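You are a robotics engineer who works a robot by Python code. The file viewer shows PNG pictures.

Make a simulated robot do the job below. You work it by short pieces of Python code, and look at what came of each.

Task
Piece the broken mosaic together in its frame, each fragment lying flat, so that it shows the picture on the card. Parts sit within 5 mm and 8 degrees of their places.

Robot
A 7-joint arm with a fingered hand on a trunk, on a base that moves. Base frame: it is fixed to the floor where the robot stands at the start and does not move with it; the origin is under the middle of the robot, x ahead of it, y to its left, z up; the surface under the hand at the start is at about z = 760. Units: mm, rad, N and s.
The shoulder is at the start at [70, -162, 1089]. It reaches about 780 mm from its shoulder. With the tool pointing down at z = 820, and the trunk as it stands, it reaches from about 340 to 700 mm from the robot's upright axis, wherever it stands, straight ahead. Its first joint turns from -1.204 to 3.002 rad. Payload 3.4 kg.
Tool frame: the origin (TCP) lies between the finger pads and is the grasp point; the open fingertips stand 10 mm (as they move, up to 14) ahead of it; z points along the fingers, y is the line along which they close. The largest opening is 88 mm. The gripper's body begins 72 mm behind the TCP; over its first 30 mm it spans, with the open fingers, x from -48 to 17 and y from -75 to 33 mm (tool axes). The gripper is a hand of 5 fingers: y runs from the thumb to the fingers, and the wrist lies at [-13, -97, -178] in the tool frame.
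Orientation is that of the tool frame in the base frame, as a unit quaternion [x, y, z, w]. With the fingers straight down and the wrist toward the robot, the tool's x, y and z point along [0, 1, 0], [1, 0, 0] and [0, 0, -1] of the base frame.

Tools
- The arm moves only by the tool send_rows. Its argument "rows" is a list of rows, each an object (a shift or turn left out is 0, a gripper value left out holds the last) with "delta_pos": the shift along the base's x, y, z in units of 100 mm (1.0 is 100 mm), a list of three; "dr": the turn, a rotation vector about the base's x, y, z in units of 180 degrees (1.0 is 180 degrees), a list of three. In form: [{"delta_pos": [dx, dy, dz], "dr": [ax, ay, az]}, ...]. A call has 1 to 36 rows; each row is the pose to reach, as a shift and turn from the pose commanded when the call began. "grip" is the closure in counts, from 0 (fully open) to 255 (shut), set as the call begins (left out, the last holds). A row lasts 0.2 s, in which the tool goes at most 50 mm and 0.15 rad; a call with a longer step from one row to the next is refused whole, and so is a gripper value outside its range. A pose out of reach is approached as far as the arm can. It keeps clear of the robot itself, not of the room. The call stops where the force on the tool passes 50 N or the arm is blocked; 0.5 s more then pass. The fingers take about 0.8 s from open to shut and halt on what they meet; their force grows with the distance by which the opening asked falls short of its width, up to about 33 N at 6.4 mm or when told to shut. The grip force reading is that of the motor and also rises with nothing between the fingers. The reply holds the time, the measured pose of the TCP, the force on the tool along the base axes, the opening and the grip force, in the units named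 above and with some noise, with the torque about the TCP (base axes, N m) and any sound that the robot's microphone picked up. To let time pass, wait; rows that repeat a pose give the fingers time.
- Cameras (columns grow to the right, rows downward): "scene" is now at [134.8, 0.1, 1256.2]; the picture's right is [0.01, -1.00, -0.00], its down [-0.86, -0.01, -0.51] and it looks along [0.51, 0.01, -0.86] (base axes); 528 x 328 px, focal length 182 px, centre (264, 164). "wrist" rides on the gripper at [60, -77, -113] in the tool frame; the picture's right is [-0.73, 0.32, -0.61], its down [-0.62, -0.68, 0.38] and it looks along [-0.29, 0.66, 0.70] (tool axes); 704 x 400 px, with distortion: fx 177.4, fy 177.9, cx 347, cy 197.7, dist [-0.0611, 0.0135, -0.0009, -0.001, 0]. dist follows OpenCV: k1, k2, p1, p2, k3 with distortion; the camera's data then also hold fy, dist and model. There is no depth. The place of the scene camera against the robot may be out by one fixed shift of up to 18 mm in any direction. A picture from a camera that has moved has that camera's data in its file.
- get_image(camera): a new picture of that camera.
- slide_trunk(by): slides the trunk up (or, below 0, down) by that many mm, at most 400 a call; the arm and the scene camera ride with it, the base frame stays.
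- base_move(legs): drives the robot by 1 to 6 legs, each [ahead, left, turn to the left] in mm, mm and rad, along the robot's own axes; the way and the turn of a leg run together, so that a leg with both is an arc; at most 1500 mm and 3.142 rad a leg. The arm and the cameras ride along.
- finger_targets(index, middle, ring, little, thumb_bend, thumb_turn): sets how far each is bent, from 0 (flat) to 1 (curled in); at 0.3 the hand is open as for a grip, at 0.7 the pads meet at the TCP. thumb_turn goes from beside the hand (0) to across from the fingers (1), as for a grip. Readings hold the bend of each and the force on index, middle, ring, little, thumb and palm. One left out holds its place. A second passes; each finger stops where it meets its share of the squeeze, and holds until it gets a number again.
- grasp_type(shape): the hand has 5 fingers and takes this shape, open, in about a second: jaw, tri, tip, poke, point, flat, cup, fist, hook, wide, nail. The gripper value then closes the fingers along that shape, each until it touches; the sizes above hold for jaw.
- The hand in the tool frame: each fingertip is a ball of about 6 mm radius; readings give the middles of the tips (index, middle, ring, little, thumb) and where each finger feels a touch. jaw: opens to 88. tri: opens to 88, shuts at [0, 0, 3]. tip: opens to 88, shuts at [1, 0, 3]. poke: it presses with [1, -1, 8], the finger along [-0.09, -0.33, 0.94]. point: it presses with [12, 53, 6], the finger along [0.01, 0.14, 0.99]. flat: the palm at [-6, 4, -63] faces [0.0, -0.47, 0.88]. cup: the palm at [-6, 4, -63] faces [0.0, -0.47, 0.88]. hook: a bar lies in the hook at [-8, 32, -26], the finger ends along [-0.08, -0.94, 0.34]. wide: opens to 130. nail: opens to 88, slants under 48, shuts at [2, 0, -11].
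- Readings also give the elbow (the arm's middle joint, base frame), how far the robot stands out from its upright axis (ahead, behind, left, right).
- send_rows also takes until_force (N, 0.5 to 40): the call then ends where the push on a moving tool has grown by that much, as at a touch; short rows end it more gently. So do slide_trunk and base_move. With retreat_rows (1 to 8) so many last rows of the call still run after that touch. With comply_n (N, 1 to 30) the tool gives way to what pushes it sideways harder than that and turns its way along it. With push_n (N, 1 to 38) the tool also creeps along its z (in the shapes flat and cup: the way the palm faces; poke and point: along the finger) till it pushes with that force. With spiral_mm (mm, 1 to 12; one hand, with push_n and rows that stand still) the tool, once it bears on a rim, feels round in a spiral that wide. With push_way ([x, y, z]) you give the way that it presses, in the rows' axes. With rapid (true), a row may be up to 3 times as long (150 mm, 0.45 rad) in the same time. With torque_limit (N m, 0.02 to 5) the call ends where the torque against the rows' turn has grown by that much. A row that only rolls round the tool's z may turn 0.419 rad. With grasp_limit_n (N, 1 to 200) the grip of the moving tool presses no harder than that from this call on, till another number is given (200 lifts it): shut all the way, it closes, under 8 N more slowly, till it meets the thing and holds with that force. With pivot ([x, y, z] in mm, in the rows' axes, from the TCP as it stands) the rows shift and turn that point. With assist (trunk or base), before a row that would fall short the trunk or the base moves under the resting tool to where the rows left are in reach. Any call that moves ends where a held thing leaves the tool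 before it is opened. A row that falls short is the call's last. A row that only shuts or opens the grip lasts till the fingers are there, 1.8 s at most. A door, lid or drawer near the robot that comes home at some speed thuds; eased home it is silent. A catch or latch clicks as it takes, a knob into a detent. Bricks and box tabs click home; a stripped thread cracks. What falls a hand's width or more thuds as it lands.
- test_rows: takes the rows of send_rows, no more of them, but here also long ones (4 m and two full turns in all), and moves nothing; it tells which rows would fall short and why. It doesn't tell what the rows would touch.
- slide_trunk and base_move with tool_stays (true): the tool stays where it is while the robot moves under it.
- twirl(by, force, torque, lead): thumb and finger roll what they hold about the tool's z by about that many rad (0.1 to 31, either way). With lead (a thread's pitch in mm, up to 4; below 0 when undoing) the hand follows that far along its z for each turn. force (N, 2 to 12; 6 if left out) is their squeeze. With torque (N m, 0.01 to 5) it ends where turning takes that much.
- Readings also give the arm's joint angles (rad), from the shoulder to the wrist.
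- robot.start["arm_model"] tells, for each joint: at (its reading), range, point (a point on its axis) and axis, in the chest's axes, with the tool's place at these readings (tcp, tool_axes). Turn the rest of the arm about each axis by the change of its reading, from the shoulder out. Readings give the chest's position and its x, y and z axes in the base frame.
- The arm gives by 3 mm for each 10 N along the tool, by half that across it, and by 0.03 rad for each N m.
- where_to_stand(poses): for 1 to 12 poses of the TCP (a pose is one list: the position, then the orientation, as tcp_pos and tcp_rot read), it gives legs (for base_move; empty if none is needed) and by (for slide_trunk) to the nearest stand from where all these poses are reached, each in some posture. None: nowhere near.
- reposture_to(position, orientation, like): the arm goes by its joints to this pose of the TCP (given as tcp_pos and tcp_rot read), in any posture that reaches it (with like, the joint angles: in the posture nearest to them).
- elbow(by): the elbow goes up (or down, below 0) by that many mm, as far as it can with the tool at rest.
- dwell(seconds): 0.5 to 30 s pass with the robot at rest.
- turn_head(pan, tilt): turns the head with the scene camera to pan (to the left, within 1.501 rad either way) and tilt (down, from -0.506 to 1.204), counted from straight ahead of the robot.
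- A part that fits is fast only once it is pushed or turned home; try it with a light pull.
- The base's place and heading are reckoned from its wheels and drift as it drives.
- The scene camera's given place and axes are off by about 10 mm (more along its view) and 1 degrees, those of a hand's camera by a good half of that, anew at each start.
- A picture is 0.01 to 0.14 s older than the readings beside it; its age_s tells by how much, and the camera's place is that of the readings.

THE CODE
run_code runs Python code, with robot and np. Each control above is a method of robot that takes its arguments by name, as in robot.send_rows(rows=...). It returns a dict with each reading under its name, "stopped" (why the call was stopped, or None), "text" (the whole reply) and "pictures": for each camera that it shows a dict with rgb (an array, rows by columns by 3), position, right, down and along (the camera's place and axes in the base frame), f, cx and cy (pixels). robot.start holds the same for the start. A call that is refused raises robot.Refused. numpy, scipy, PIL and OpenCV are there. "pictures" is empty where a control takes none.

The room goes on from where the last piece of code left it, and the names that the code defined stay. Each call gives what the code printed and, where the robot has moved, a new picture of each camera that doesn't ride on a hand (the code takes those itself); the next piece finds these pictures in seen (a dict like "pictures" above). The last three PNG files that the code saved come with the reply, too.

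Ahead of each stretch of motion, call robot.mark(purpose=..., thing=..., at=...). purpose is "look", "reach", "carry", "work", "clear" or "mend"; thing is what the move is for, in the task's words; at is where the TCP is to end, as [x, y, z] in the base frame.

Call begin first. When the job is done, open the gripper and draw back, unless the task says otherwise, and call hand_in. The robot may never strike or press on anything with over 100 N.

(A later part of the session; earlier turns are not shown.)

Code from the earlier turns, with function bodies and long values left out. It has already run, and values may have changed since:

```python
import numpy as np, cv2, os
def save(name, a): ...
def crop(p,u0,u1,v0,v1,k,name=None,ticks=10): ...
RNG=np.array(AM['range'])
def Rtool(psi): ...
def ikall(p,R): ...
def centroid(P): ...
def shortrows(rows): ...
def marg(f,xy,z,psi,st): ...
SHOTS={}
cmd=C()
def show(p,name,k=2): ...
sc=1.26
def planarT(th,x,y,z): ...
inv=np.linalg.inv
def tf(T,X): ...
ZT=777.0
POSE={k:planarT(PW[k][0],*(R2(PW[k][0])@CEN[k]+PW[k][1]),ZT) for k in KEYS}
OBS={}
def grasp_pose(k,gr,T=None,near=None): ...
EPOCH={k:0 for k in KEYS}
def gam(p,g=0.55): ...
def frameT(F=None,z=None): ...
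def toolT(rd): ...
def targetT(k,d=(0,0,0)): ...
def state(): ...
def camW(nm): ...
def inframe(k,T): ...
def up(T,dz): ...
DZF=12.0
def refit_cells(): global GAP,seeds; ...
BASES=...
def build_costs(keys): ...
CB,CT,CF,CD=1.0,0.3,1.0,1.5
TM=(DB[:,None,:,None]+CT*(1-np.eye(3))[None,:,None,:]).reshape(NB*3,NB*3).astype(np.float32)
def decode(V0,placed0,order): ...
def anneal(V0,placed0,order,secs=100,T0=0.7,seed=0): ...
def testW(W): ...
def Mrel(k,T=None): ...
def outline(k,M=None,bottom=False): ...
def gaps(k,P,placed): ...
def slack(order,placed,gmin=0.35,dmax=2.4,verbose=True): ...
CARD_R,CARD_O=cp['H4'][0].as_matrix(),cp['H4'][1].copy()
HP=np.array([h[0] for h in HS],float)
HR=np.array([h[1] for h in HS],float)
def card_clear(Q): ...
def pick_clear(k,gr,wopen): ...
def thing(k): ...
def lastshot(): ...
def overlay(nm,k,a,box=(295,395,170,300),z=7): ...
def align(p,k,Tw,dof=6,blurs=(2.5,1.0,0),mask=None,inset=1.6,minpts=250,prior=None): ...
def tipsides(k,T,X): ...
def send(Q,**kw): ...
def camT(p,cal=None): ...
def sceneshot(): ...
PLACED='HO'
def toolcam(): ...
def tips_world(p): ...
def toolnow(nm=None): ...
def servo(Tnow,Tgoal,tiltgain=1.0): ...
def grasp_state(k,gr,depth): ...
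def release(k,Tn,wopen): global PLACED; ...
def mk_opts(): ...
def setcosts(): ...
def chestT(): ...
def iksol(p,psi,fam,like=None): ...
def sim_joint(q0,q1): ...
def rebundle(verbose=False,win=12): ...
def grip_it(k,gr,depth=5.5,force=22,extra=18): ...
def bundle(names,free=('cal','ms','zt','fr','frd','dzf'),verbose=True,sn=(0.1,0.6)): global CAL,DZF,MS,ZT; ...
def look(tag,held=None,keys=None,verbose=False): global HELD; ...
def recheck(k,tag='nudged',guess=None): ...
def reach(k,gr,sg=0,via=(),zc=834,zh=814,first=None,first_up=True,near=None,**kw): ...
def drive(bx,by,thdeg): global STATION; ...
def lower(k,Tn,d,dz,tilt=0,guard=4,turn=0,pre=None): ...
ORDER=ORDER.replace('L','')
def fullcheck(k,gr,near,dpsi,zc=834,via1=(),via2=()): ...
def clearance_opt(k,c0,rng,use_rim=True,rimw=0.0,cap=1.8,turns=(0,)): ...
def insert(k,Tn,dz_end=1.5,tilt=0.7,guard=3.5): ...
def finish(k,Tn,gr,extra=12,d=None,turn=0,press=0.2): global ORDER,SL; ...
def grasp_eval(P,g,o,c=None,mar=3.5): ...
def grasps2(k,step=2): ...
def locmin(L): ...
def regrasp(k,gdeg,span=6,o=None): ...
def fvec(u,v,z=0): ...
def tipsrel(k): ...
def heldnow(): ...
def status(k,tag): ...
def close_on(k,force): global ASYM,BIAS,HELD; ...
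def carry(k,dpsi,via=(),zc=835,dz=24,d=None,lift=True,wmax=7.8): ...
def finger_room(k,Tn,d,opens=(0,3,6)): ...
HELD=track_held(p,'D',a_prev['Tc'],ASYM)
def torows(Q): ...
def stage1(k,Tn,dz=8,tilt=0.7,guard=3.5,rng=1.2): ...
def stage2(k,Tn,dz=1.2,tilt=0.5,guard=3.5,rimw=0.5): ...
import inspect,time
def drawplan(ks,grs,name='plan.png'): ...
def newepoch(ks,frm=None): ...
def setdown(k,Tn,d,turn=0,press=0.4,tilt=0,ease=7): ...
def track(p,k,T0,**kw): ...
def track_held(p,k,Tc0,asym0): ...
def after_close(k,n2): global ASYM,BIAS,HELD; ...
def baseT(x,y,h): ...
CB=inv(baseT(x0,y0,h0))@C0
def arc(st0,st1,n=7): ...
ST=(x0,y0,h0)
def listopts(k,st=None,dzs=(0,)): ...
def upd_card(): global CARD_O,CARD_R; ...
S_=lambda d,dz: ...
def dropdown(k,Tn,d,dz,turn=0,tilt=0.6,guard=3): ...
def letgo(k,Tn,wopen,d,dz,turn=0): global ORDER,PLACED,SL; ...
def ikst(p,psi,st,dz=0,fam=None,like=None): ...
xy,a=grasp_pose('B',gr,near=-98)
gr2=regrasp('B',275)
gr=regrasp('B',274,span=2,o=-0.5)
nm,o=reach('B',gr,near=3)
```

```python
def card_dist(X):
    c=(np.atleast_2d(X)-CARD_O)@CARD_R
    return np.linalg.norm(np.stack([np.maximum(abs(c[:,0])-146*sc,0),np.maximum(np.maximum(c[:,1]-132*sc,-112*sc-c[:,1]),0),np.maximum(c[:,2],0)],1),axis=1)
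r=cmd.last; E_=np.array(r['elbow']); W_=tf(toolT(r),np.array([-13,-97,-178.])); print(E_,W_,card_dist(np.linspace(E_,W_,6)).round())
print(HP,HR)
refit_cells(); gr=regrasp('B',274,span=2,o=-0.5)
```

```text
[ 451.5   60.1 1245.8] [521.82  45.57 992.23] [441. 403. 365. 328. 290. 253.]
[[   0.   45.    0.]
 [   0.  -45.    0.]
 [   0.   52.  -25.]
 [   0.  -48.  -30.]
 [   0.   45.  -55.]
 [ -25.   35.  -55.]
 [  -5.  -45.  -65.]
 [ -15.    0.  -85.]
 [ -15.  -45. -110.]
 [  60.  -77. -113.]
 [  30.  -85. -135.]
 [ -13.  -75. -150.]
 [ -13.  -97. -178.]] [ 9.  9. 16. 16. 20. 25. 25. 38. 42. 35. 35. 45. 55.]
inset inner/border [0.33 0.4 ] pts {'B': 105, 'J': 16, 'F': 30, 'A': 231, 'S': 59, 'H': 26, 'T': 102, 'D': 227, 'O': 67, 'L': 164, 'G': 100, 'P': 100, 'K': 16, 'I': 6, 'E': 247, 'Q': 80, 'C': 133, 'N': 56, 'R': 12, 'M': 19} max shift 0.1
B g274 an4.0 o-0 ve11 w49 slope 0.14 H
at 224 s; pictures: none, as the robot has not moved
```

```python
n2=grip_it('B',gr,depth=4.0,force=20,extra=15)
print(SHOTS[n2]['read']['fingertips'])
save('a.png',overlay(n2,'B',HELD,box=(270,410,160,300),z=7))
```

```text
descend by [  1.5  -0.  -37.    0.1   0.    0. ] finger clearance (34.5, 'frame')
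t225.3 stop: None tcp [619.7  62.5 778. ] yaw 1.62 tilt [-0.16  0.16] | cmd [621.7  62.9 777. ] 1.66 | F [0.7, -0.3, 0.4] w 63.1 gf 0.0 q [-0.7   2.26 -0.74  1.98  2.7   0.56  0.07]
t227.1 stop: None tcp [619.9  62.5 777.8] yaw 1.62 tilt [-0.16  0.16] | cmd [621.7  62.9 777. ] 1.66 | F [0.5, 0.4, -0.4] w 39.3 gf 20.1 q [-0.7   2.26 -0.74  1.98  2.7   0.56  0.07]
    Bgrip_79 seen B  edges 3 corr [-0.6   0.56 -0.01] sd [0.51 0.51 0.39] 
fingers [8.9, 10.2, 0.0, 0.0, 18.6, 0.0] in tool th 3.75 xyz [-1.06  0.2  -0.35] tilt [ 0.2 -0.2] side [4.1 3.6 4.4] depth [3.7 4.  3.4] pushed [ 0.31  0.   -1.48] bias [-0.19  0.29 -0.04 -0.28 -0.43 -0.6 ]
[[8.6, 27.2, 3.3], [-7.3, 27.9, 3.5], [-20.5, -5.9, -50.8], [-29.8, -6.6, -56.2], [-0.1, -28.5, 3.2]]
at 227 s; pictures: scene, a.png
```

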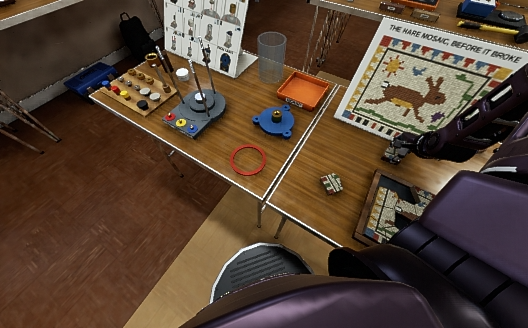

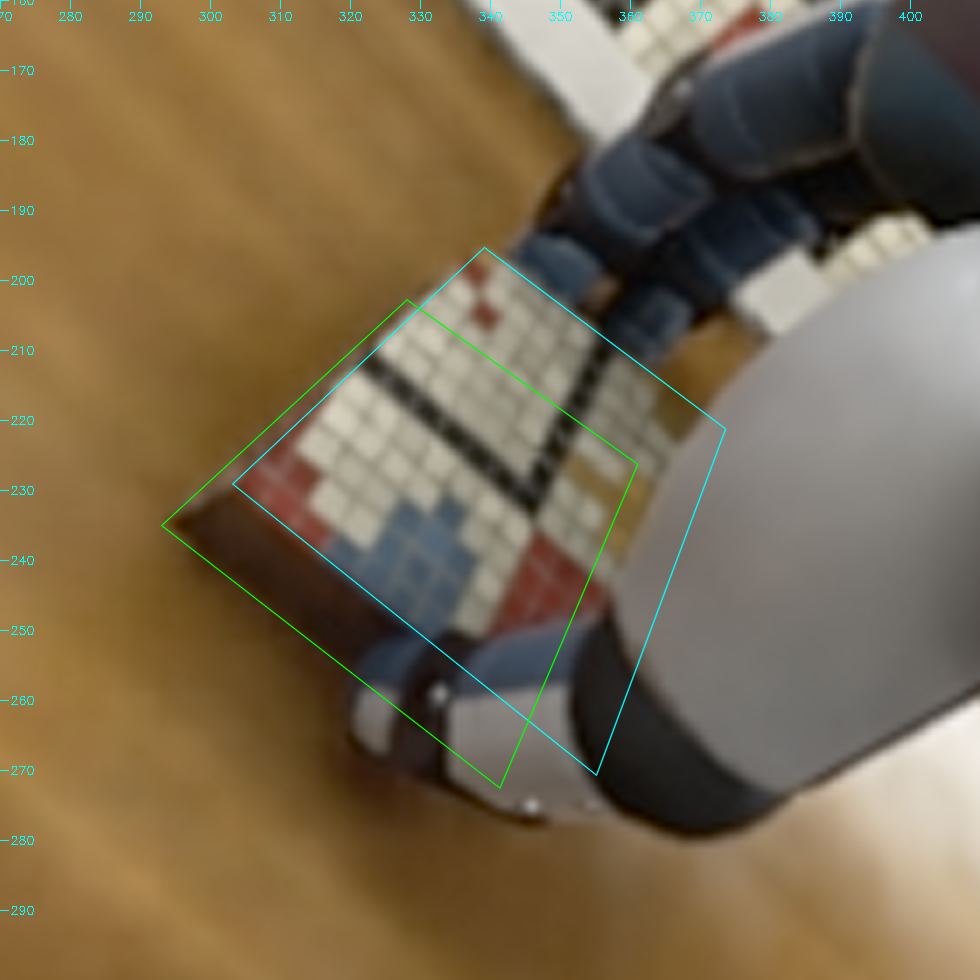

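```python
Tn=carry('B',174,dz=23)
print(SHOTS[lastshot()]['read']['fingertips'])
```

```text
rows 26 to [503.   69.1 788.9 176.3   0.    0. ] card clearance 23 every row is in reach
t233.0 stop: None tcp [500.4  69.3 812.6] yaw 176.11 tilt [0.09 0.24] | cmd [503.   69.1 811.9] 176.31 | F [-0.4, 0.1, -1.9] w 38.2 gf 20.3 q [-0.68  2.29 -0.6   1.74 -0.25  1.03  0.05]
held ncc 0.98 moved [-0.35 -1.2  -0.19 -0.26 -0.52 -0.39] tips side [4.1 4.2 2.2] depth [4.3 2.9 2.3]
    Bover_80 seen FASTDOLGQCM  edges 13 corr [ 0.24 -0.93 -0.98] sd [0.2  0.21 0.18] DIFFERS ['G [-0.3 -0.3 -1.7 -1.1]', 'Q [ 0.8 -0.2 -1.7 -1. ]', 'C [ 0.  -0.1 -2.6 -1.5]', 'M [ 0.6  1.  -1.5 -0.9]']
B d=(0.70, -0.56) turn -0.17 dz 22.78 tilt [-0.3  0.3] gaps(bottom) {'H': -0.93, 'rim_l': 2.27, 'rim_t': 2.17} in tool [-1.2  0.6 -0.2]
[[8.6, 27.2, 3.3], [-7.8, 28.5, 2.1], [-21.1, -5.0, -54.0], [-31.7, -5.7, -59.2], [-0.5, -26.4, 1.7]]
at 233 s; pictures: scene
```

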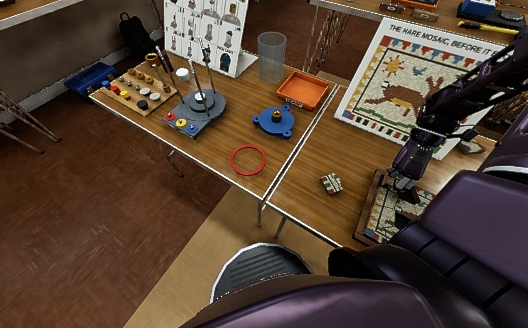

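```python
print(inframe('H',POSE['H']), gaps('B',outline('B'),PLACED))
S_=lambda d,z:servo(Tn,up(targetT('B',(*d,0)),z),0.6)
Q=np.array([S_((0,1.7),21.5),S_((0,1.7),19),S_((0,1.5),16),S_((0,0.7),13)]); s,t=shortrows(torows(Q)); assert not s,t
send(Q,until_force=3); Tn=status('B','in'); X=tips_world(SHOTS[lastshot()]); print((X[:,2]-7.4-(ZT+DZF)).round(1))
save('a.png',overlay(lastshot(),'B',HELD,box=(270,410,160,300),z=7))
```

```text
d=(-0.19, 0.75) turn 0.39 dz 0.00 tilt [0. 0.] {'H': -0.13, 'rim_l': 1.54, 'rim_t': 1.58}
t234.2 stop: None tcp [502.1  68.6 803. ] yaw 176.60 tilt [0.08 0.08] | cmd [504.4  69.7 802.1] 176.49 | F [0.3, 0.3, -1.1] w 38.4 gf 20.5 q [-0.72  2.27 -0.57  1.72 -0.26  1.02  0.06]
held ncc 0.98 moved [-0.07  0.68 -0.25  0.    0.08  0.09] tips side [4.5 4.  2.1] depth [4.  4.8 2.4]
    Bin_81 seen FASTDOLGQCM  edges 12 corr [ 0.66 -0.76 -0.53] sd [0.2  0.2  0.18] DIFFERS ['G [-1.1 -0.4 -2.9 -1.7]', 'Q [ 0.7 -0.2 -1.4 -0.7]', 'C [-0.2  0.  -1.5 -0.8]', 'M [ 0.2  0.9 -1.5 -0.8]']
B d=(-0.12, 1.22) turn 0.16 dz 13.21 tilt [0.1 0.4] gaps(bottom) {'H': 1.02, 'rim_l': 1.34, 'rim_t': 0.42} in tool [-1.2  0.5 -0.3]
[1.6 0.8 2.8]
at 234 s; pictures: scene, a.png
```

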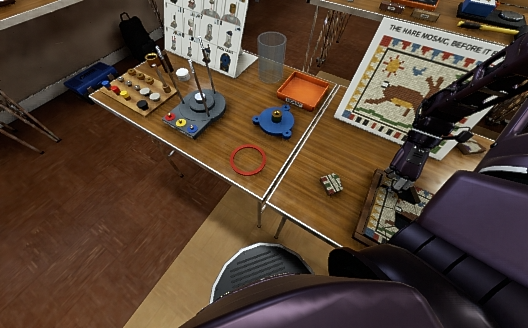

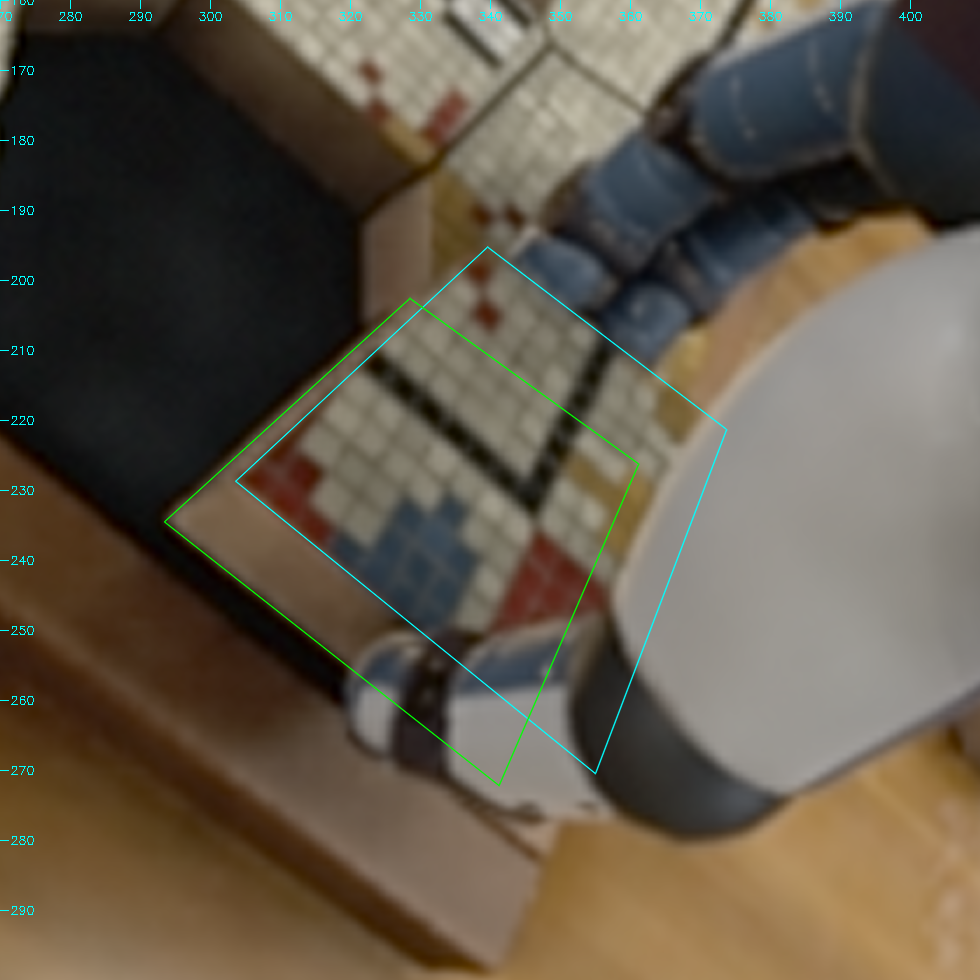

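```python
nm=letgo('B',Tn,gr['w']+7,(-0.1,-0.2),13.0)
show(SHOTS[nm],'a.png'); save('b.png',crop(gam(SHOTS[nm],0.6),250,410,150,310,6))
```

```text
last shift [-1.4  0.2 -0.2 -0.2 -0.  -0. ]
t235.1 stop: None tcp [501.2  68.5 802.2] yaw 176.60 tilt [0.09 0.24] | cmd [503.   69.8 801.9] 176.33 | F [0.2, -1.0, 1.0] w 59.7 gf 0.0 q [-0.72  2.27 -0.57  1.73 -0.26  1.02  0.06]
[]
    Bfree_82 seen BFASTDOLQCM rej G(0.87,f0.60) edges 12 corr [-0.3  0.6  0.3] sd [0.19 0.2  0.18] DIFFERS ['C [-0.4 -0.  -1.3 -0.7]']
B free fit d=(1.25, 1.07) turn -0.39 dz 0.82 tilt [-0.3 -0.3] | flat d=(0.92, 0.53) turn -0.40 dz 0.00 tilt [0. 0.] gaps {'H': 0.16, 'rim_l': 2.28, 'rim_t': 0.9}
R(0.1,-1.2)c1.9 J(0.6,0.9)c0.2 I(0.1,-0.1)c1.3 N(0.5,-1.2)c0.6 E(-0.0,-0.0)c1.2 P(-0.7,-0.0)c1.2 K(-0.0,-0.0)c1.2 viol 0.11
at 235 s; pictures: scene, a.png, b.png
```

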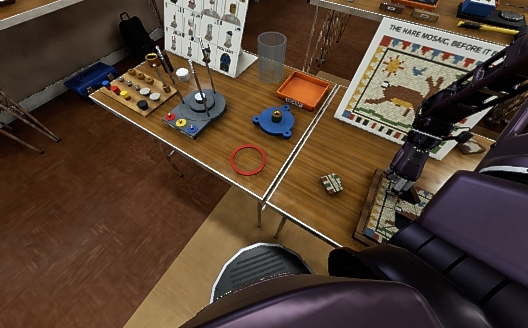

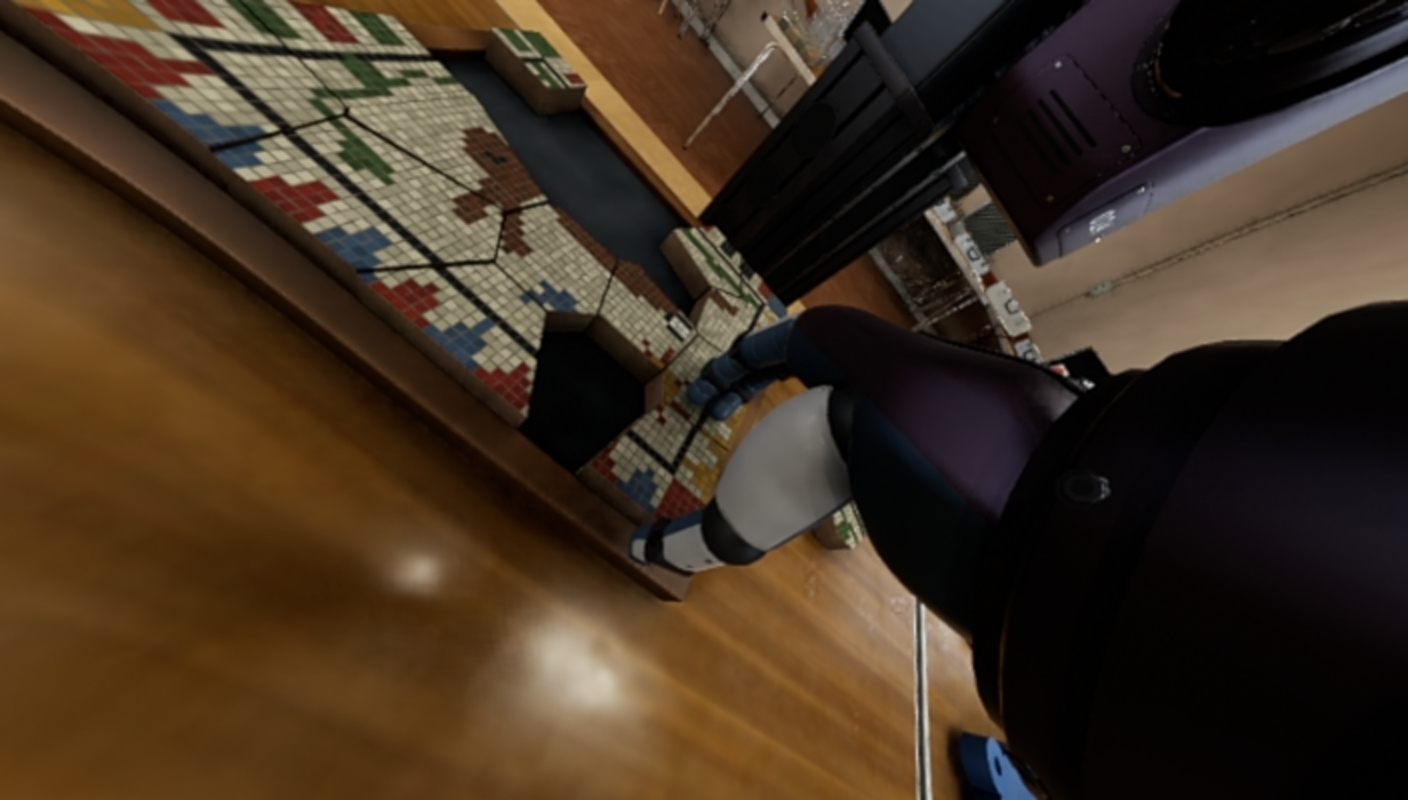

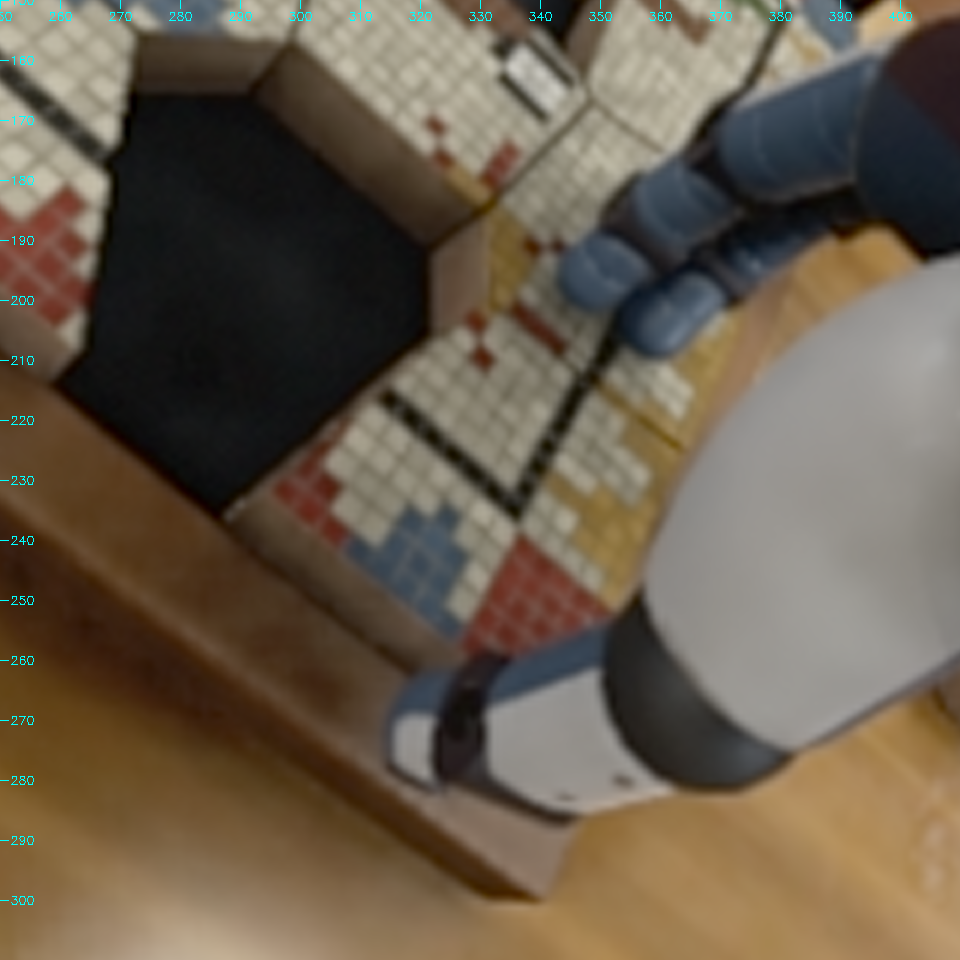

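```python
X=tf(toolnow(),np.array(cmd.last['fingertips'])[[0,1,4]]); Fi=inv(frameT(z=ZT+DZF)); Xf=tf(Fi,X); cB=tf(Fi,POSE['B'][:3,3]); print(Xf.round(1),cB.round(1))
dv=cB[:2]+[1.5,0]-Xf[:2,:2].mean(0); zb=Xf[:2,2].min()-7.4; print(dv,zb)
s0=state(); a_=s0+fvec(*(dv*0.35),3); b_=s0+fvec(*(dv*0.85),3); c_=s0+fvec(*dv,1.5-zb); d_=s0+fvec(*dv,-0.3-zb); e_=s0+fvec(*dv,-1.6-zb); f_=s0+fvec(*dv,-2.8-zb)
robot.mark(purpose='work',thing=thing('B'),at=[float(v) for v in d_[:3]])
Q=np.array([a_,b_,c_,d_,e_,f_]); s,t=shortrows(torows(Q)); assert not s,t
r=send(Q,until_force=3.0); print(r['stopped'],r['finger forces'],r['touch'],r['contact_force'])
```

```text
[[ -91.3   40.8   10. ]
 [-104.8   39.2    9.9]
 [-103.5  112.5   10.5]] [-100.7   75.3    0. ]
[-1.15 35.3 ] 2.5189008236056676
t237.5 stop: stopped in row 5: the force on the tool changed by as much as was asked; the commanded pose now lies on the row's line, as far along as the tool got tcp [535.8  66.3 801.6] yaw 176.76 tilt [-0.08  0.08] | cmd [535.8  66.3 801.6] 176.76 | F [0.3, -0.2, 1.2] w 56.6 gf 0.1 q [-0.8   2.24 -0.49  1.55 -0.26  1.14  0.04]
stopped in row 5: the force on the tool changed by as much as was asked; the commanded pose now lies on the row's line, as far along as the tool got [0.1, 1.1, 0.0, 0.0, 0.1, 0.1] [None, [-9.8, 33.8, 9.7], None, None, None] [0.3, -0.2, 1.2]
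at 237 s; pictures: scene
```

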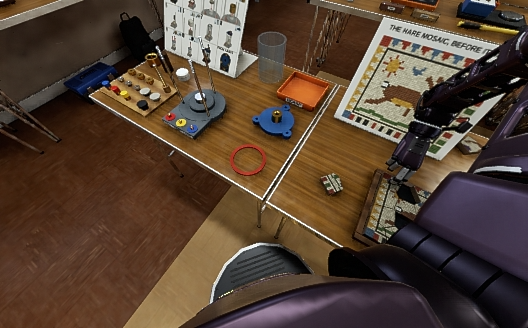

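```python
s0=state(); Q=np.array([s0+fvec(-0.3,0,-1.1),s0+fvec(-2.0,0.1,-1.1),s0+fvec(-3.4,0.2,-1.1)])
r=send(Q,until_force=8); print(r['stopped'],r['finger forces'],r['touch'],r['contact_force'])
nm=recheck('B',guess=targetT('B',(-0.3,0.5,0))); SL=slack(ORDER,PLACED)
save('b.png',crop(gam(SHOTS[nm],0.6),250,410,150,310,6))
```

```text
t238.5 stop: None tcp [536.6  69.2 801.6] yaw 176.76 tilt [-0.07  0.25] | cmd [536.4  69.6 800.5] 176.76 | F [-0.7, -0.4, 3.8] w 56.5 gf 0.0 q [-0.81  2.24 -0.47  1.54 -0.26  1.14  0.05]
None [0.0, 3.1, 0.1, 0.0, 0.0, 0.0] [None, [-8.7, 34.7, 9.8], None, None, None] [-0.7, -0.4, 3.8]
    Bnudged_83 seen BFASTDOLGQCM  edges 10 corr [-0.68 -0.83 -0.99] sd [0.2  0.2  0.18] DIFFERS ['M [-0.   1.8 -3.2 -1.5]']
B free fit d=(0.77, 1.05) turn -0.31 dz 0.37 tilt [-0.6 -0.1] | flat d=(0.60, 0.68) turn -0.48 dz 0.00 tilt [0. 0.] gaps {'H': 0.32, 'rim_l': 1.93, 'rim_t': 0.72}
R(0.1,-1.2)c1.9 J(0.4,0.8)c0.4 I(0.1,-0.1)c1.3 N(0.5,-1.2)c0.6 E(-0.0,-0.0)c1.2 P(-0.7,-0.0)c1.2 K(-0.0,-0.0)c1.2 viol 0.00
at 239 s; pictures: scene, b.png
```

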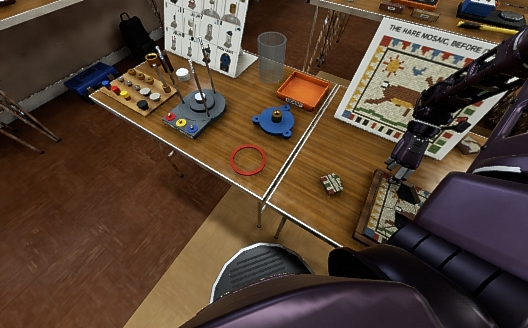

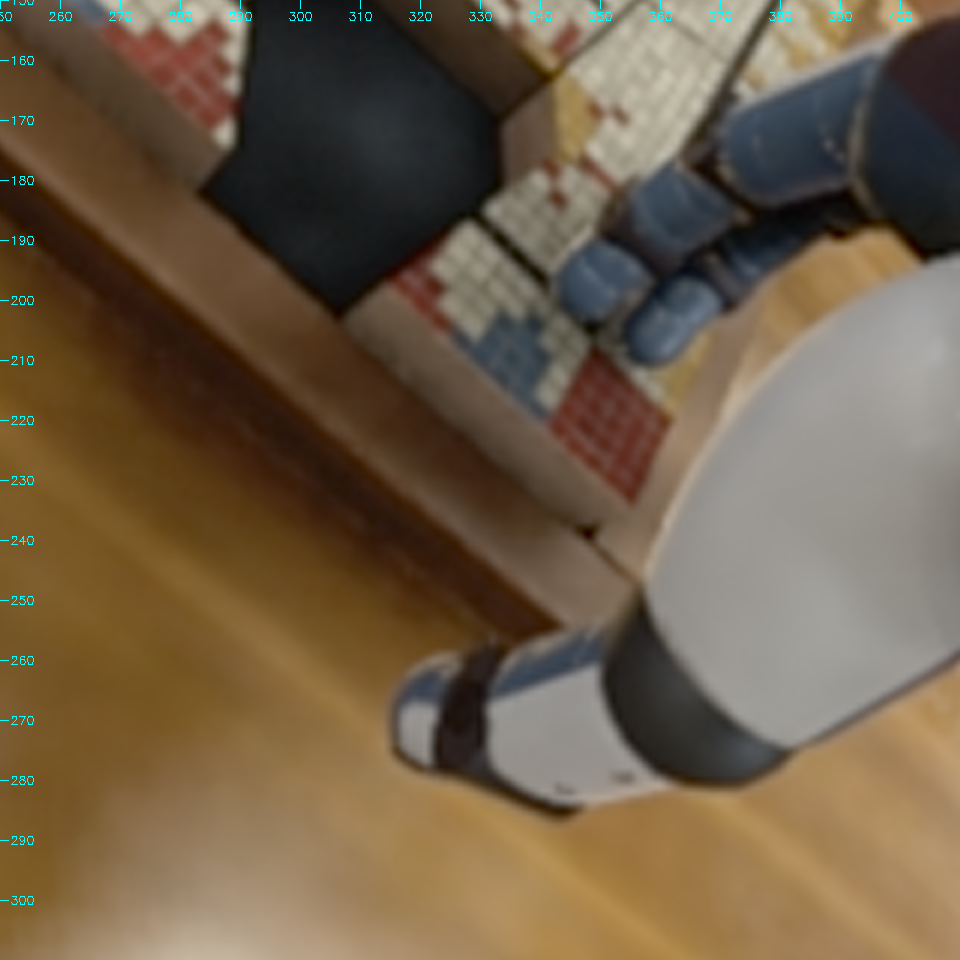

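```python
print(cmd.last['fingertips'])
s0=state(); Q=np.array([s0+fvec(-1.6,0,-0.2),s0+fvec(-3.0,0,-0.2)])
r=send(Q,until_force=8); print(r['stopped'],r['finger forces'],r['touch'],r['contact_force'],r['fingertips'])
nm=recheck('B',guess=targetT('B',(-0.3,0.5,0))); SL=slack(ORDER,PLACED)
save('b.png',crop(gam(SHOTS[nm],0.6),250,410,150,310,6))
```

```text
[[7.3, 34.2, 2.3], [-7.4, 34.0, 3.5], [-20.9, -6.0, -45.6], [-31.6, -6.6, -52.3], [-0.1, -34.2, 3.4]]
t239.3 stop: None tcp [537.7  72.2 800.9] yaw 176.76 tilt [-0.16  0.17] | cmd [536.8  72.6 800.3] 176.76 | F [-0.7, -2.0, 3.0] w 56.6 gf 0.0 q [-0.81  2.24 -0.47  1.54 -0.25  1.14  0.06]
None [0.1, 3.7, 0.1, 0.0, 0.0, 0.0] [None, [-8.6, 33.9, 10.2], None, None, None] [-0.7, -2.0, 3.0] [[7.3, 34.2, 2.3], [-7.4, 34.0, 3.5], [-20.9, -6.0, -45.6], [-31.6, -6.6, -52.3], [-0.1, -34.2, 3.4]]
    Bnudged_84 seen BFASTDOLGQCM rej H(0.89,f0.52) edges 11 corr [-0.47  0.04  0.8 ] sd [0.19 0.19 0.18] DIFFERS ['M [ 0.3  1.8 -3.1 -1.4]']
B free fit d=(0.67, 1.58) turn -0.15 dz 0.87 tilt [-0.5 -0.5] | flat d=(0.36, 0.68) turn -0.16 dz 0.00 tilt [0. 0.] gaps {'H': 0.44, 'rim_l': 1.85, 'rim_t': 0.84}
R(0.1,-1.2)c1.9 J(-0.0,0.3)c0.6 I(0.1,-0.2)c1.3 N(0.5,-1.2)c0.6 E(-0.0,-0.0)c1.2 P(-0.7,-0.0)c1.2 K(-0.0,-0.0)c1.2 viol 0.00
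at 239 s; pictures: scene, b.png
```

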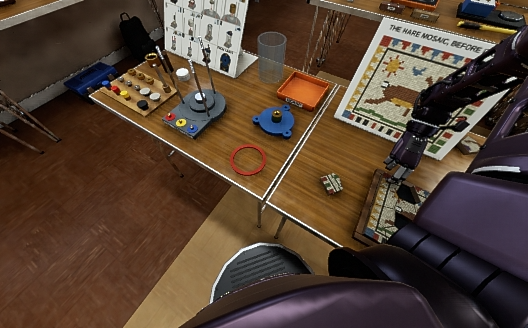

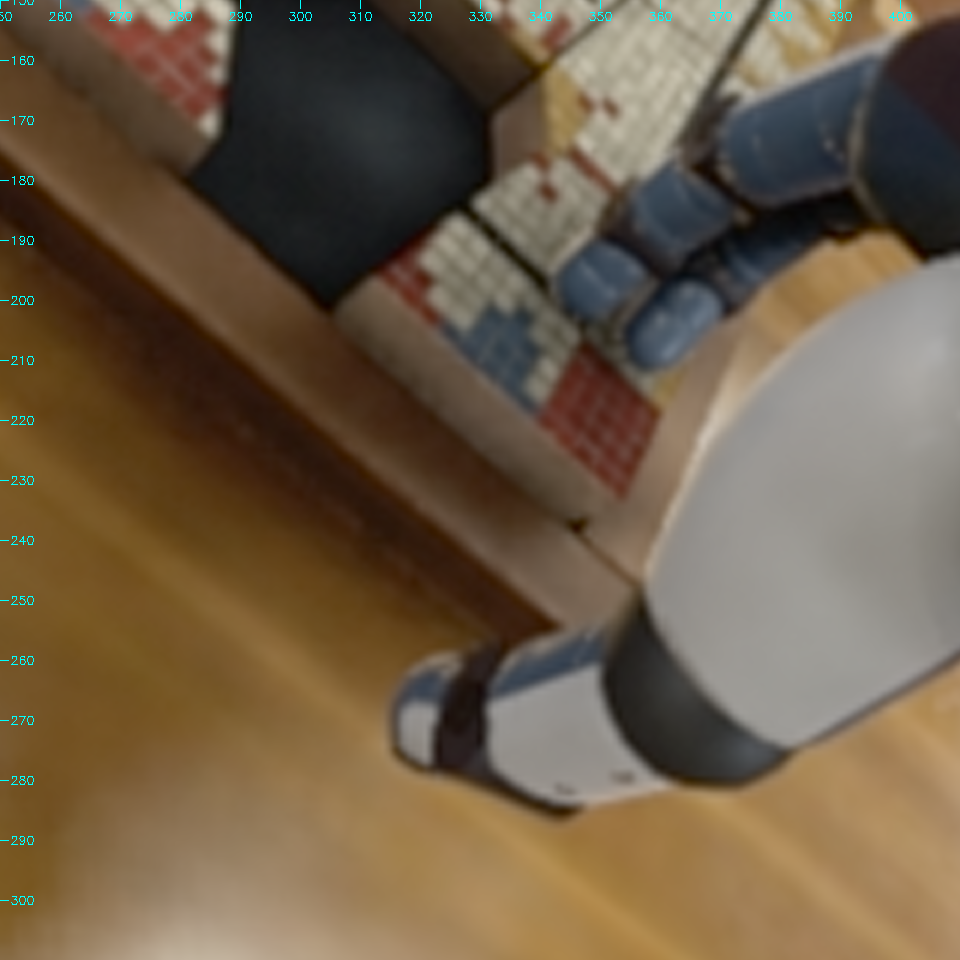

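```python
X=tf(toolnow(),np.array(cmd.last['fingertips'])[[0,1,4]]); Xf=tf(inv(frameT(z=ZT+DZF)),X); print(Xf.round(1))
OB=outline('B',Mrel('B')); print(OB.round(1))
i=np.argsort(OB[:,0])[-2:]; e=OB[i[0]]-OB[i[1]]; n=np.array([e[1],-e[0]]); n*=np.sign(n[0])/np.linalg.norm(n); cB=centroid(OB); ct=cB+n*((OB[i[0]]-cB)@n); print(n,ct)
s0=state(); m0=Xf[1]+[-0.8,0,0]   # the finger springs back sideways when it lifts
W=lambda off,z:s0+fvec(*(ct+n*off-m0[:2]),z-m0[2])
Q=np.array([s0+fvec(0,0,4.5),(s0+W(11,0))/2*[1,1,0,1,1,1]+[0,0,s0[2]+6,0,0,0],W(11.5,10),W(11,2),W(9.5,-3),W(6,-3),W(4.0,-3)])
print((Q-s0)[:,:3].round(1)); s,t=shortrows(torows(Q)); assert not s,t
robot.mark(purpose='work',thing=thing('B'),at=[float(v) for v in Q[-1,:3]])
r=send(Q); print(r['stopped'],r['finger forces'],r['touch'],r['contact_force'])
nm=recheck('B',guess=targetT('B',(-0.8,0.8,0))); SL=slack(ORDER,PLACED); print(tipsides('B',POSE['B'],tips_world(SHOTS[nm])))
save('b.png',crop(gam(SHOTS[nm],0.6),250,410,150,310,6))
```

```text
[[ -97.5   76.7    9.7]
 [-112.2   75.8    8.5]
 [-110.   144.4    8.4]]
[[ -72.2   99.8]
 [-123.6   99.9]
 [-123.8   48.6]
 [ -81.3   54.3]]
[ 0.98 -0.2 ] [-77.83  71.85]
[[  0.    0.    4.5]
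 [ -6.1 -22.4   6. ]
 [-12.3 -45.2   1.5]
 [-12.1 -44.7  -6.5]
 [-11.6 -43.3 -11.5]
 [-10.5 -40.  -11.5]
 [ -9.8 -38.1 -11.5]]
t241.2 stop: None tcp [526.8  33.7 788.8] yaw 176.68 tilt [0.17 0.16] | cmd [527.   34.5 788.8] 176.76 | F [0.1, -0.7, -0.3] w 56.6 gf 0.1 q [-0.78  2.17 -0.54  1.53 -0.3   1.12  0.  ]
Traceback (most recent call last):
  File "code155", line 9, in <module>
    r=send(Q); print(r['stopped'],r['finger forces'],r['touch'],r['contact_force'])
                                                     ~^^^^^^^^^
KeyError: 'touch'
at 241 s; pictures: scene
```

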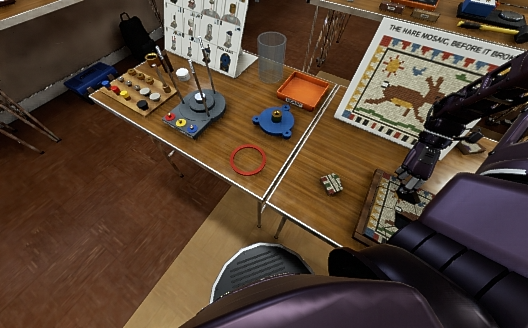

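```python
print(r['finger forces'],r['fingertips'])
nm=recheck('B',guess=targetT('B',(-0.5,0.8,0))); SL=slack(ORDER,PLACED); print(tipsides('B',POSE['B'],tips_world(SHOTS[nm])))
save('b.png',crop(gam(SHOTS[nm],0.6),270,410,150,290,7))
```

```text
[0.0, 0.3, 0.0, 0.0, 0.1, 0.0] [[7.3, 34.2, 2.3], [-6.4, 34.5, 5.0], [-20.9, -6.0, -45.6], [-31.6, -6.6, -52.3], [-0.1, -34.2, 3.4]]
    Bnudged_85 seen FASTDOLCM  edges 11 corr [-0.5  -0.69 -0.38] sd [0.19 0.19 0.18] DIFFERS ['T [ 0.  -0.3 -1.7 -1.1]', 'C [-0.3 -0.2 -1.6 -0.6]', 'M [-0.1  1.4 -3.5 -1.5]']
B free fit None | flat d=(-0.44, 0.83) turn -0.01 dz 0.00 tilt [0. 0.] gaps {'H': 0.74, 'rim_l': 1.14, 'rim_t': 0.77}
R(0.1,-1.2)c1.9 J(-0.2,0.0)c0.8 I(0.1,-0.2)c1.3 N(0.5,-1.2)c0.6 E(-0.0,-0.0)c1.2 P(-0.7,-0.0)c1.2 K(-0.0,-0.0)c1.2 viol 0.00
(array([17.88,  4.73, 40.28]), array([3.1 , 5.74, 4.02]))
at 241 s; pictures: b.png
```

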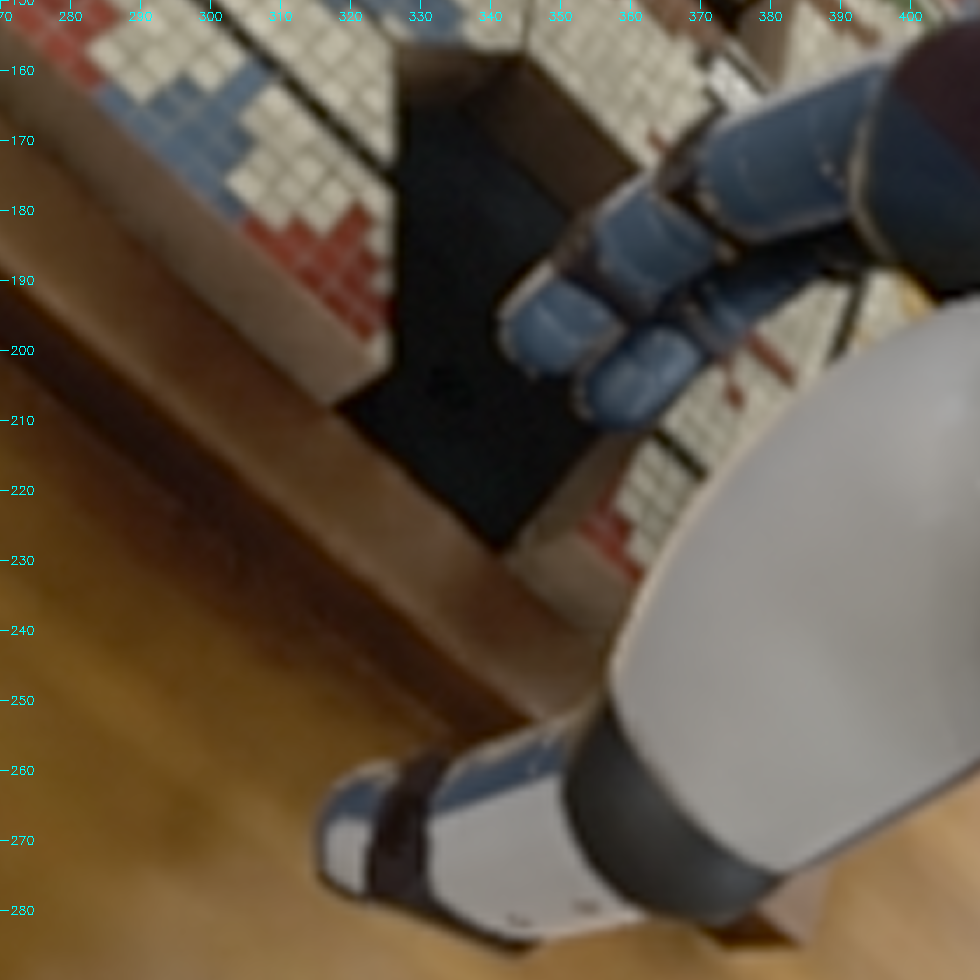

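```python
p=SHOTS[nm]; mk=np.zeros((400,704),np.uint8); 
m=np.zeros((400,704),np.uint8); cv2.fillPoly(m,[np.array([[352,226],[362,212],[372,203],[378,197],[390,191],[391,194],[380,203],[371,214],[364,225],[360,233]])],1); mk=(1-m).astype(np.uint8)
Cw=camW(nm); T0=camT(p)@inv(Cw)@POSE['B']
for du in (-1,0,1):
    a=align(p,'B',T0@planarT(0,du,0,0),3,(1,0),mask=mk,minpts=60,inset=1.2)
    if a: print('%.2f f%.2f'%(a['ncc'],a['frac']),inframe('B',Cw@a['Tc']))
```

```text
0.97 f0.16 d=(-1.25, 1.03) turn -0.16 dz 0.00 tilt [-0.  0.]
0.97 f0.16 d=(-1.26, 1.04) turn -0.18 dz 0.00 tilt [-0.  0.]
0.97 f0.16 d=(-1.26, 1.04) turn -0.19 dz 0.00 tilt [-0.  0.]
at 241 s; pictures: none, as the robot has not moved
```

```python
a6=dict(a); a6['H']=a['H']+np.diag([1,1,0,0,0,10.]); OBS[(nm,'B',EPOCH['B'])]=a6; rebundle(False); print(inframe('B',POSE['B'])); SL=slack(ORDER,PLACED)
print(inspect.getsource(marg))
CO=build_costs(ORDER); setcosts()
V0=np.full((2,len(BASES),3),1e3); V0[0,BASES.index((45,240,40)),1]=0
res=[anneal(V0,PLACED,ORDER,secs=15,seed=s) for s in range(3)]; print(res)
plan=decode(V0,PLACED,min(res)[1])
```

```text
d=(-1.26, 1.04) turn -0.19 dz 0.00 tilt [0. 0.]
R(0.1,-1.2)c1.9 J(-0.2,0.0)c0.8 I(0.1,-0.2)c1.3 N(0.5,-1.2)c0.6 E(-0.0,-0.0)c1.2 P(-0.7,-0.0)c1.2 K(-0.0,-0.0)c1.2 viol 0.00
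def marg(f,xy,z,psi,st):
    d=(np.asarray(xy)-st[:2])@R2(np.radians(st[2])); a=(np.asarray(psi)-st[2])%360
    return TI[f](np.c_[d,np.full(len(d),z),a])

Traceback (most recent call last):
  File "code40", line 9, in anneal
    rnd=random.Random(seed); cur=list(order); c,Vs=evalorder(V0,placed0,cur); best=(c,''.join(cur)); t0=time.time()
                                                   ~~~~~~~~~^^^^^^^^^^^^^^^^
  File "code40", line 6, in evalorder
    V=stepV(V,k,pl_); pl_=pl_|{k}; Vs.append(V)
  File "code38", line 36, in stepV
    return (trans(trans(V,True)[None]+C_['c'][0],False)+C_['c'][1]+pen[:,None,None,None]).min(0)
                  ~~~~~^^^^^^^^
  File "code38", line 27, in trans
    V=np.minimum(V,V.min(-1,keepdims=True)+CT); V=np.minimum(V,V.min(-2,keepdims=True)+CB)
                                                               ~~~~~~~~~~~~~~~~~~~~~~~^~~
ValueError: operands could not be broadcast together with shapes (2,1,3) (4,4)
at 241 s; pictures: none, as the robot has not moved
```

```python
CHB=CB.copy(); CB=float(TM[0,3]); print(CB,CT,TM[0,:6])
def ikst(p,psi,st,dz=0,fam=None,like=None):
    C=baseT(*st)@CHB; C[2,3]+=dz; Ti=inv(C); q,m=ikall(tf(Ti,np.array(p,float)),Ti[:3,:3]@Rtool(np.radians(psi)))
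    sel=(q[:,2]<0)&(True if fam is None else (q[:,5]>0) if fam==0 else (q[:,5]<0)); q,m=q[sel],m[sel]
    if not len(m): return None,-1
    i=m.argmax() if like is None else np.abs(q-like).sum(1).argmin(); return q[i],m[i]
res=[anneal(V0,PLACED,ORDER,secs=15,seed=s) for s in range(3)]; print(res)
plan=decode(V0,PLACED,min(res)[1])
drawplan('',[])
```

```text
1.0833333730697632 0.3 [0.   0.3  0.3  1.08 1.38 1.38]
[(16.05646409969777, 'PNRIJKE'), (16.05646409969777, 'PNRIJKE'), (16.05646409969777, 'PNRIJKE')]
P fam 0 g6 c5 yaw -3>-91 (45, -100, 40, 1170)  m 0.27 0.11 sw 1 DROP G
N fam 0 g273 c3 yaw -89>175 (45, -100, 40, 1170) -> (45, 0, 40, 1170) m 0.23 0.25 sw 0 
R fam 0 g276 c6 yaw 155>178 (45, 0, 40, 1170)  m 0.36 0.19 sw 1 
I fam 0 g174 c11 yaw -49>76 (45, 0, 40, 1170) -> (45, -100, 20, 1170) m 0.28 0.14 sw 1 
J fam 0 g93 c6 yaw -64>-4 (45, -100, 20, 1089)  m 0.12 0.18 sw 2 DROP T
K fam 0 g273 c3 yaw -21>175 (45, -100, 20, 1089) -> (45, 0, 0, 1089) m 0.24 0.27 sw 2 DROP DN
E fam 0 g270 c1 yaw 43>172 (45, 0, 0, 1089)  m 0.32 0.23 sw 2 DROP LM
at 241 s; pictures: plan.png
```

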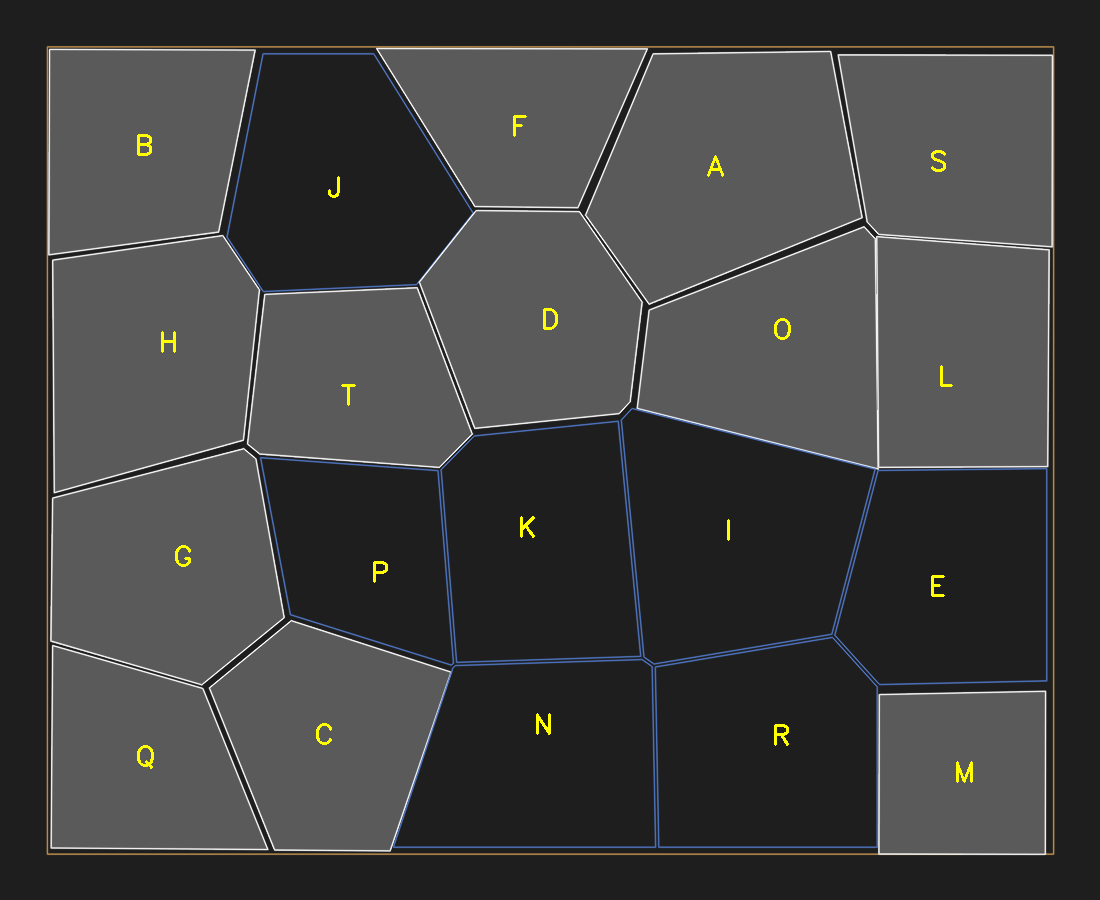

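```python
for cd in (1.3,0.6):
    CD=cd
    V1=np.full((2,len(BASES),3),1e3); V1[1,BASES.index((45,240,40)),1]=0
    res=[anneal(V1,PLACED,ORDER,secs=10,seed=s) for s in range(2)]; print(cd,res)
    plan=decode(V1,PLACED,min(res)[1])
res=[anneal(V0,PLACED,ORDER,secs=10,seed=s) for s in range(2)]; print(res)
plan=decode(V0,PLACED,min(res)[1])
```

```text
1.3 [(13.488246826827528, 'RJINEPK'), (13.488246826827528, 'RJINEPK')]
R fam 1 g276 c6 yaw 155>178 (45, -100, 20, 1089)  m 0.24 0.35 sw 0 
J fam 1 g93 c6 yaw -64>-4 (45, -100, 20, 1089)  m 0.12 0.18 sw 2 DROP T
I fam 1 g174 c11 yaw -49>76 (45, -100, 20, 1089) -> (45, -100, 20, 1170) m 0.13 0.16 sw 1 
N fam 1 g270 c1 yaw -92>172 (45, -100, 20, 1170)  m 0.12 0.47 sw 1 
E fam 1 g270 c1 yaw 43>172 (45, -100, 20, 1170)  m 0.38 0.37 sw 2 DROP LM
P fam 1 g81 c8 yaw 71>-16 (45, -100, 20, 1000)  m 0.44 0.18 sw 1 DROP CT
K fam 1 g273 c3 yaw -21>175 (45, -100, 20, 1000)  m 0.33 0.23 sw 2 DROP DN
0.6 [(10.603995917737484, 'JRENIKP'), (10.603995917737484, 'RJENIKP')]
J fam 1 g93 c6 yaw -64>-4 (45, -100, 20, 1089)  m 0.12 0.18 sw 2 DROP T
R fam 1 g276 c6 yaw 155>178 (45, -100, 20, 1089)  m 0.24 0.35 sw 0 
E fam 1 g270 c1 yaw 43>172 (45, -100, 20, 1089)  m 0.37 0.30 sw 1 DROP LM
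N fam 1 g270 c1 yaw -92>172 (45, -100, 20, 1170) -> (45, -100, 20, 1000) m 0.12 0.34 sw 1 
I fam 1 g270 c11 yaw 46>172 (45, -100, 20, 1000)  m 0.21 0.25 sw 1 DROP OR
K fam 1 g273 c3 yaw -21>175 (45, -100, 20, 1000)  m 0.33 0.23 sw 1 DROP DN
P fam 1 g81 c8 yaw 71>-16 (45, -100, 20, 1000)  m 0.44 0.18 sw 2 DROP CT
[(13.256464505009353, 'PNRIJKE'), (13.256464505009353, 'PNRIJKE')]
P fam 0 g6 c5 yaw -3>-91 (45, -100, 40, 1170)  m 0.27 0.11 sw 1 DROP G
N fam 0 g273 c3 yaw -89>175 (45, -100, 40, 1170) -> (45, 0, 40, 1170) m 0.23 0.25 sw 0 
R fam 0 g276 c6 yaw 155>178 (45, 0, 40, 1170)  m 0.36 0.19 sw 1 
I fam 0 g174 c11 yaw -49>76 (45, 0, 40, 1170) -> (45, -100, 20, 1170) m 0.28 0.14 sw 1 
J fam 0 g93 c6 yaw -64>-4 (45, -100, 20, 1089)  m 0.12 0.18 sw 2 DROP T
K fam 0 g273 c3 yaw -21>175 (45, -100, 20, 1089) -> (45, 0, 0, 1089) m 0.24 0.27 sw 2 DROP DN
E fam 0 g270 c1 yaw 43>172 (45, 0, 0, 1089)  m 0.32 0.23 sw 2 DROP LM
at 241 s; pictures: none, as the robot has not moved
```

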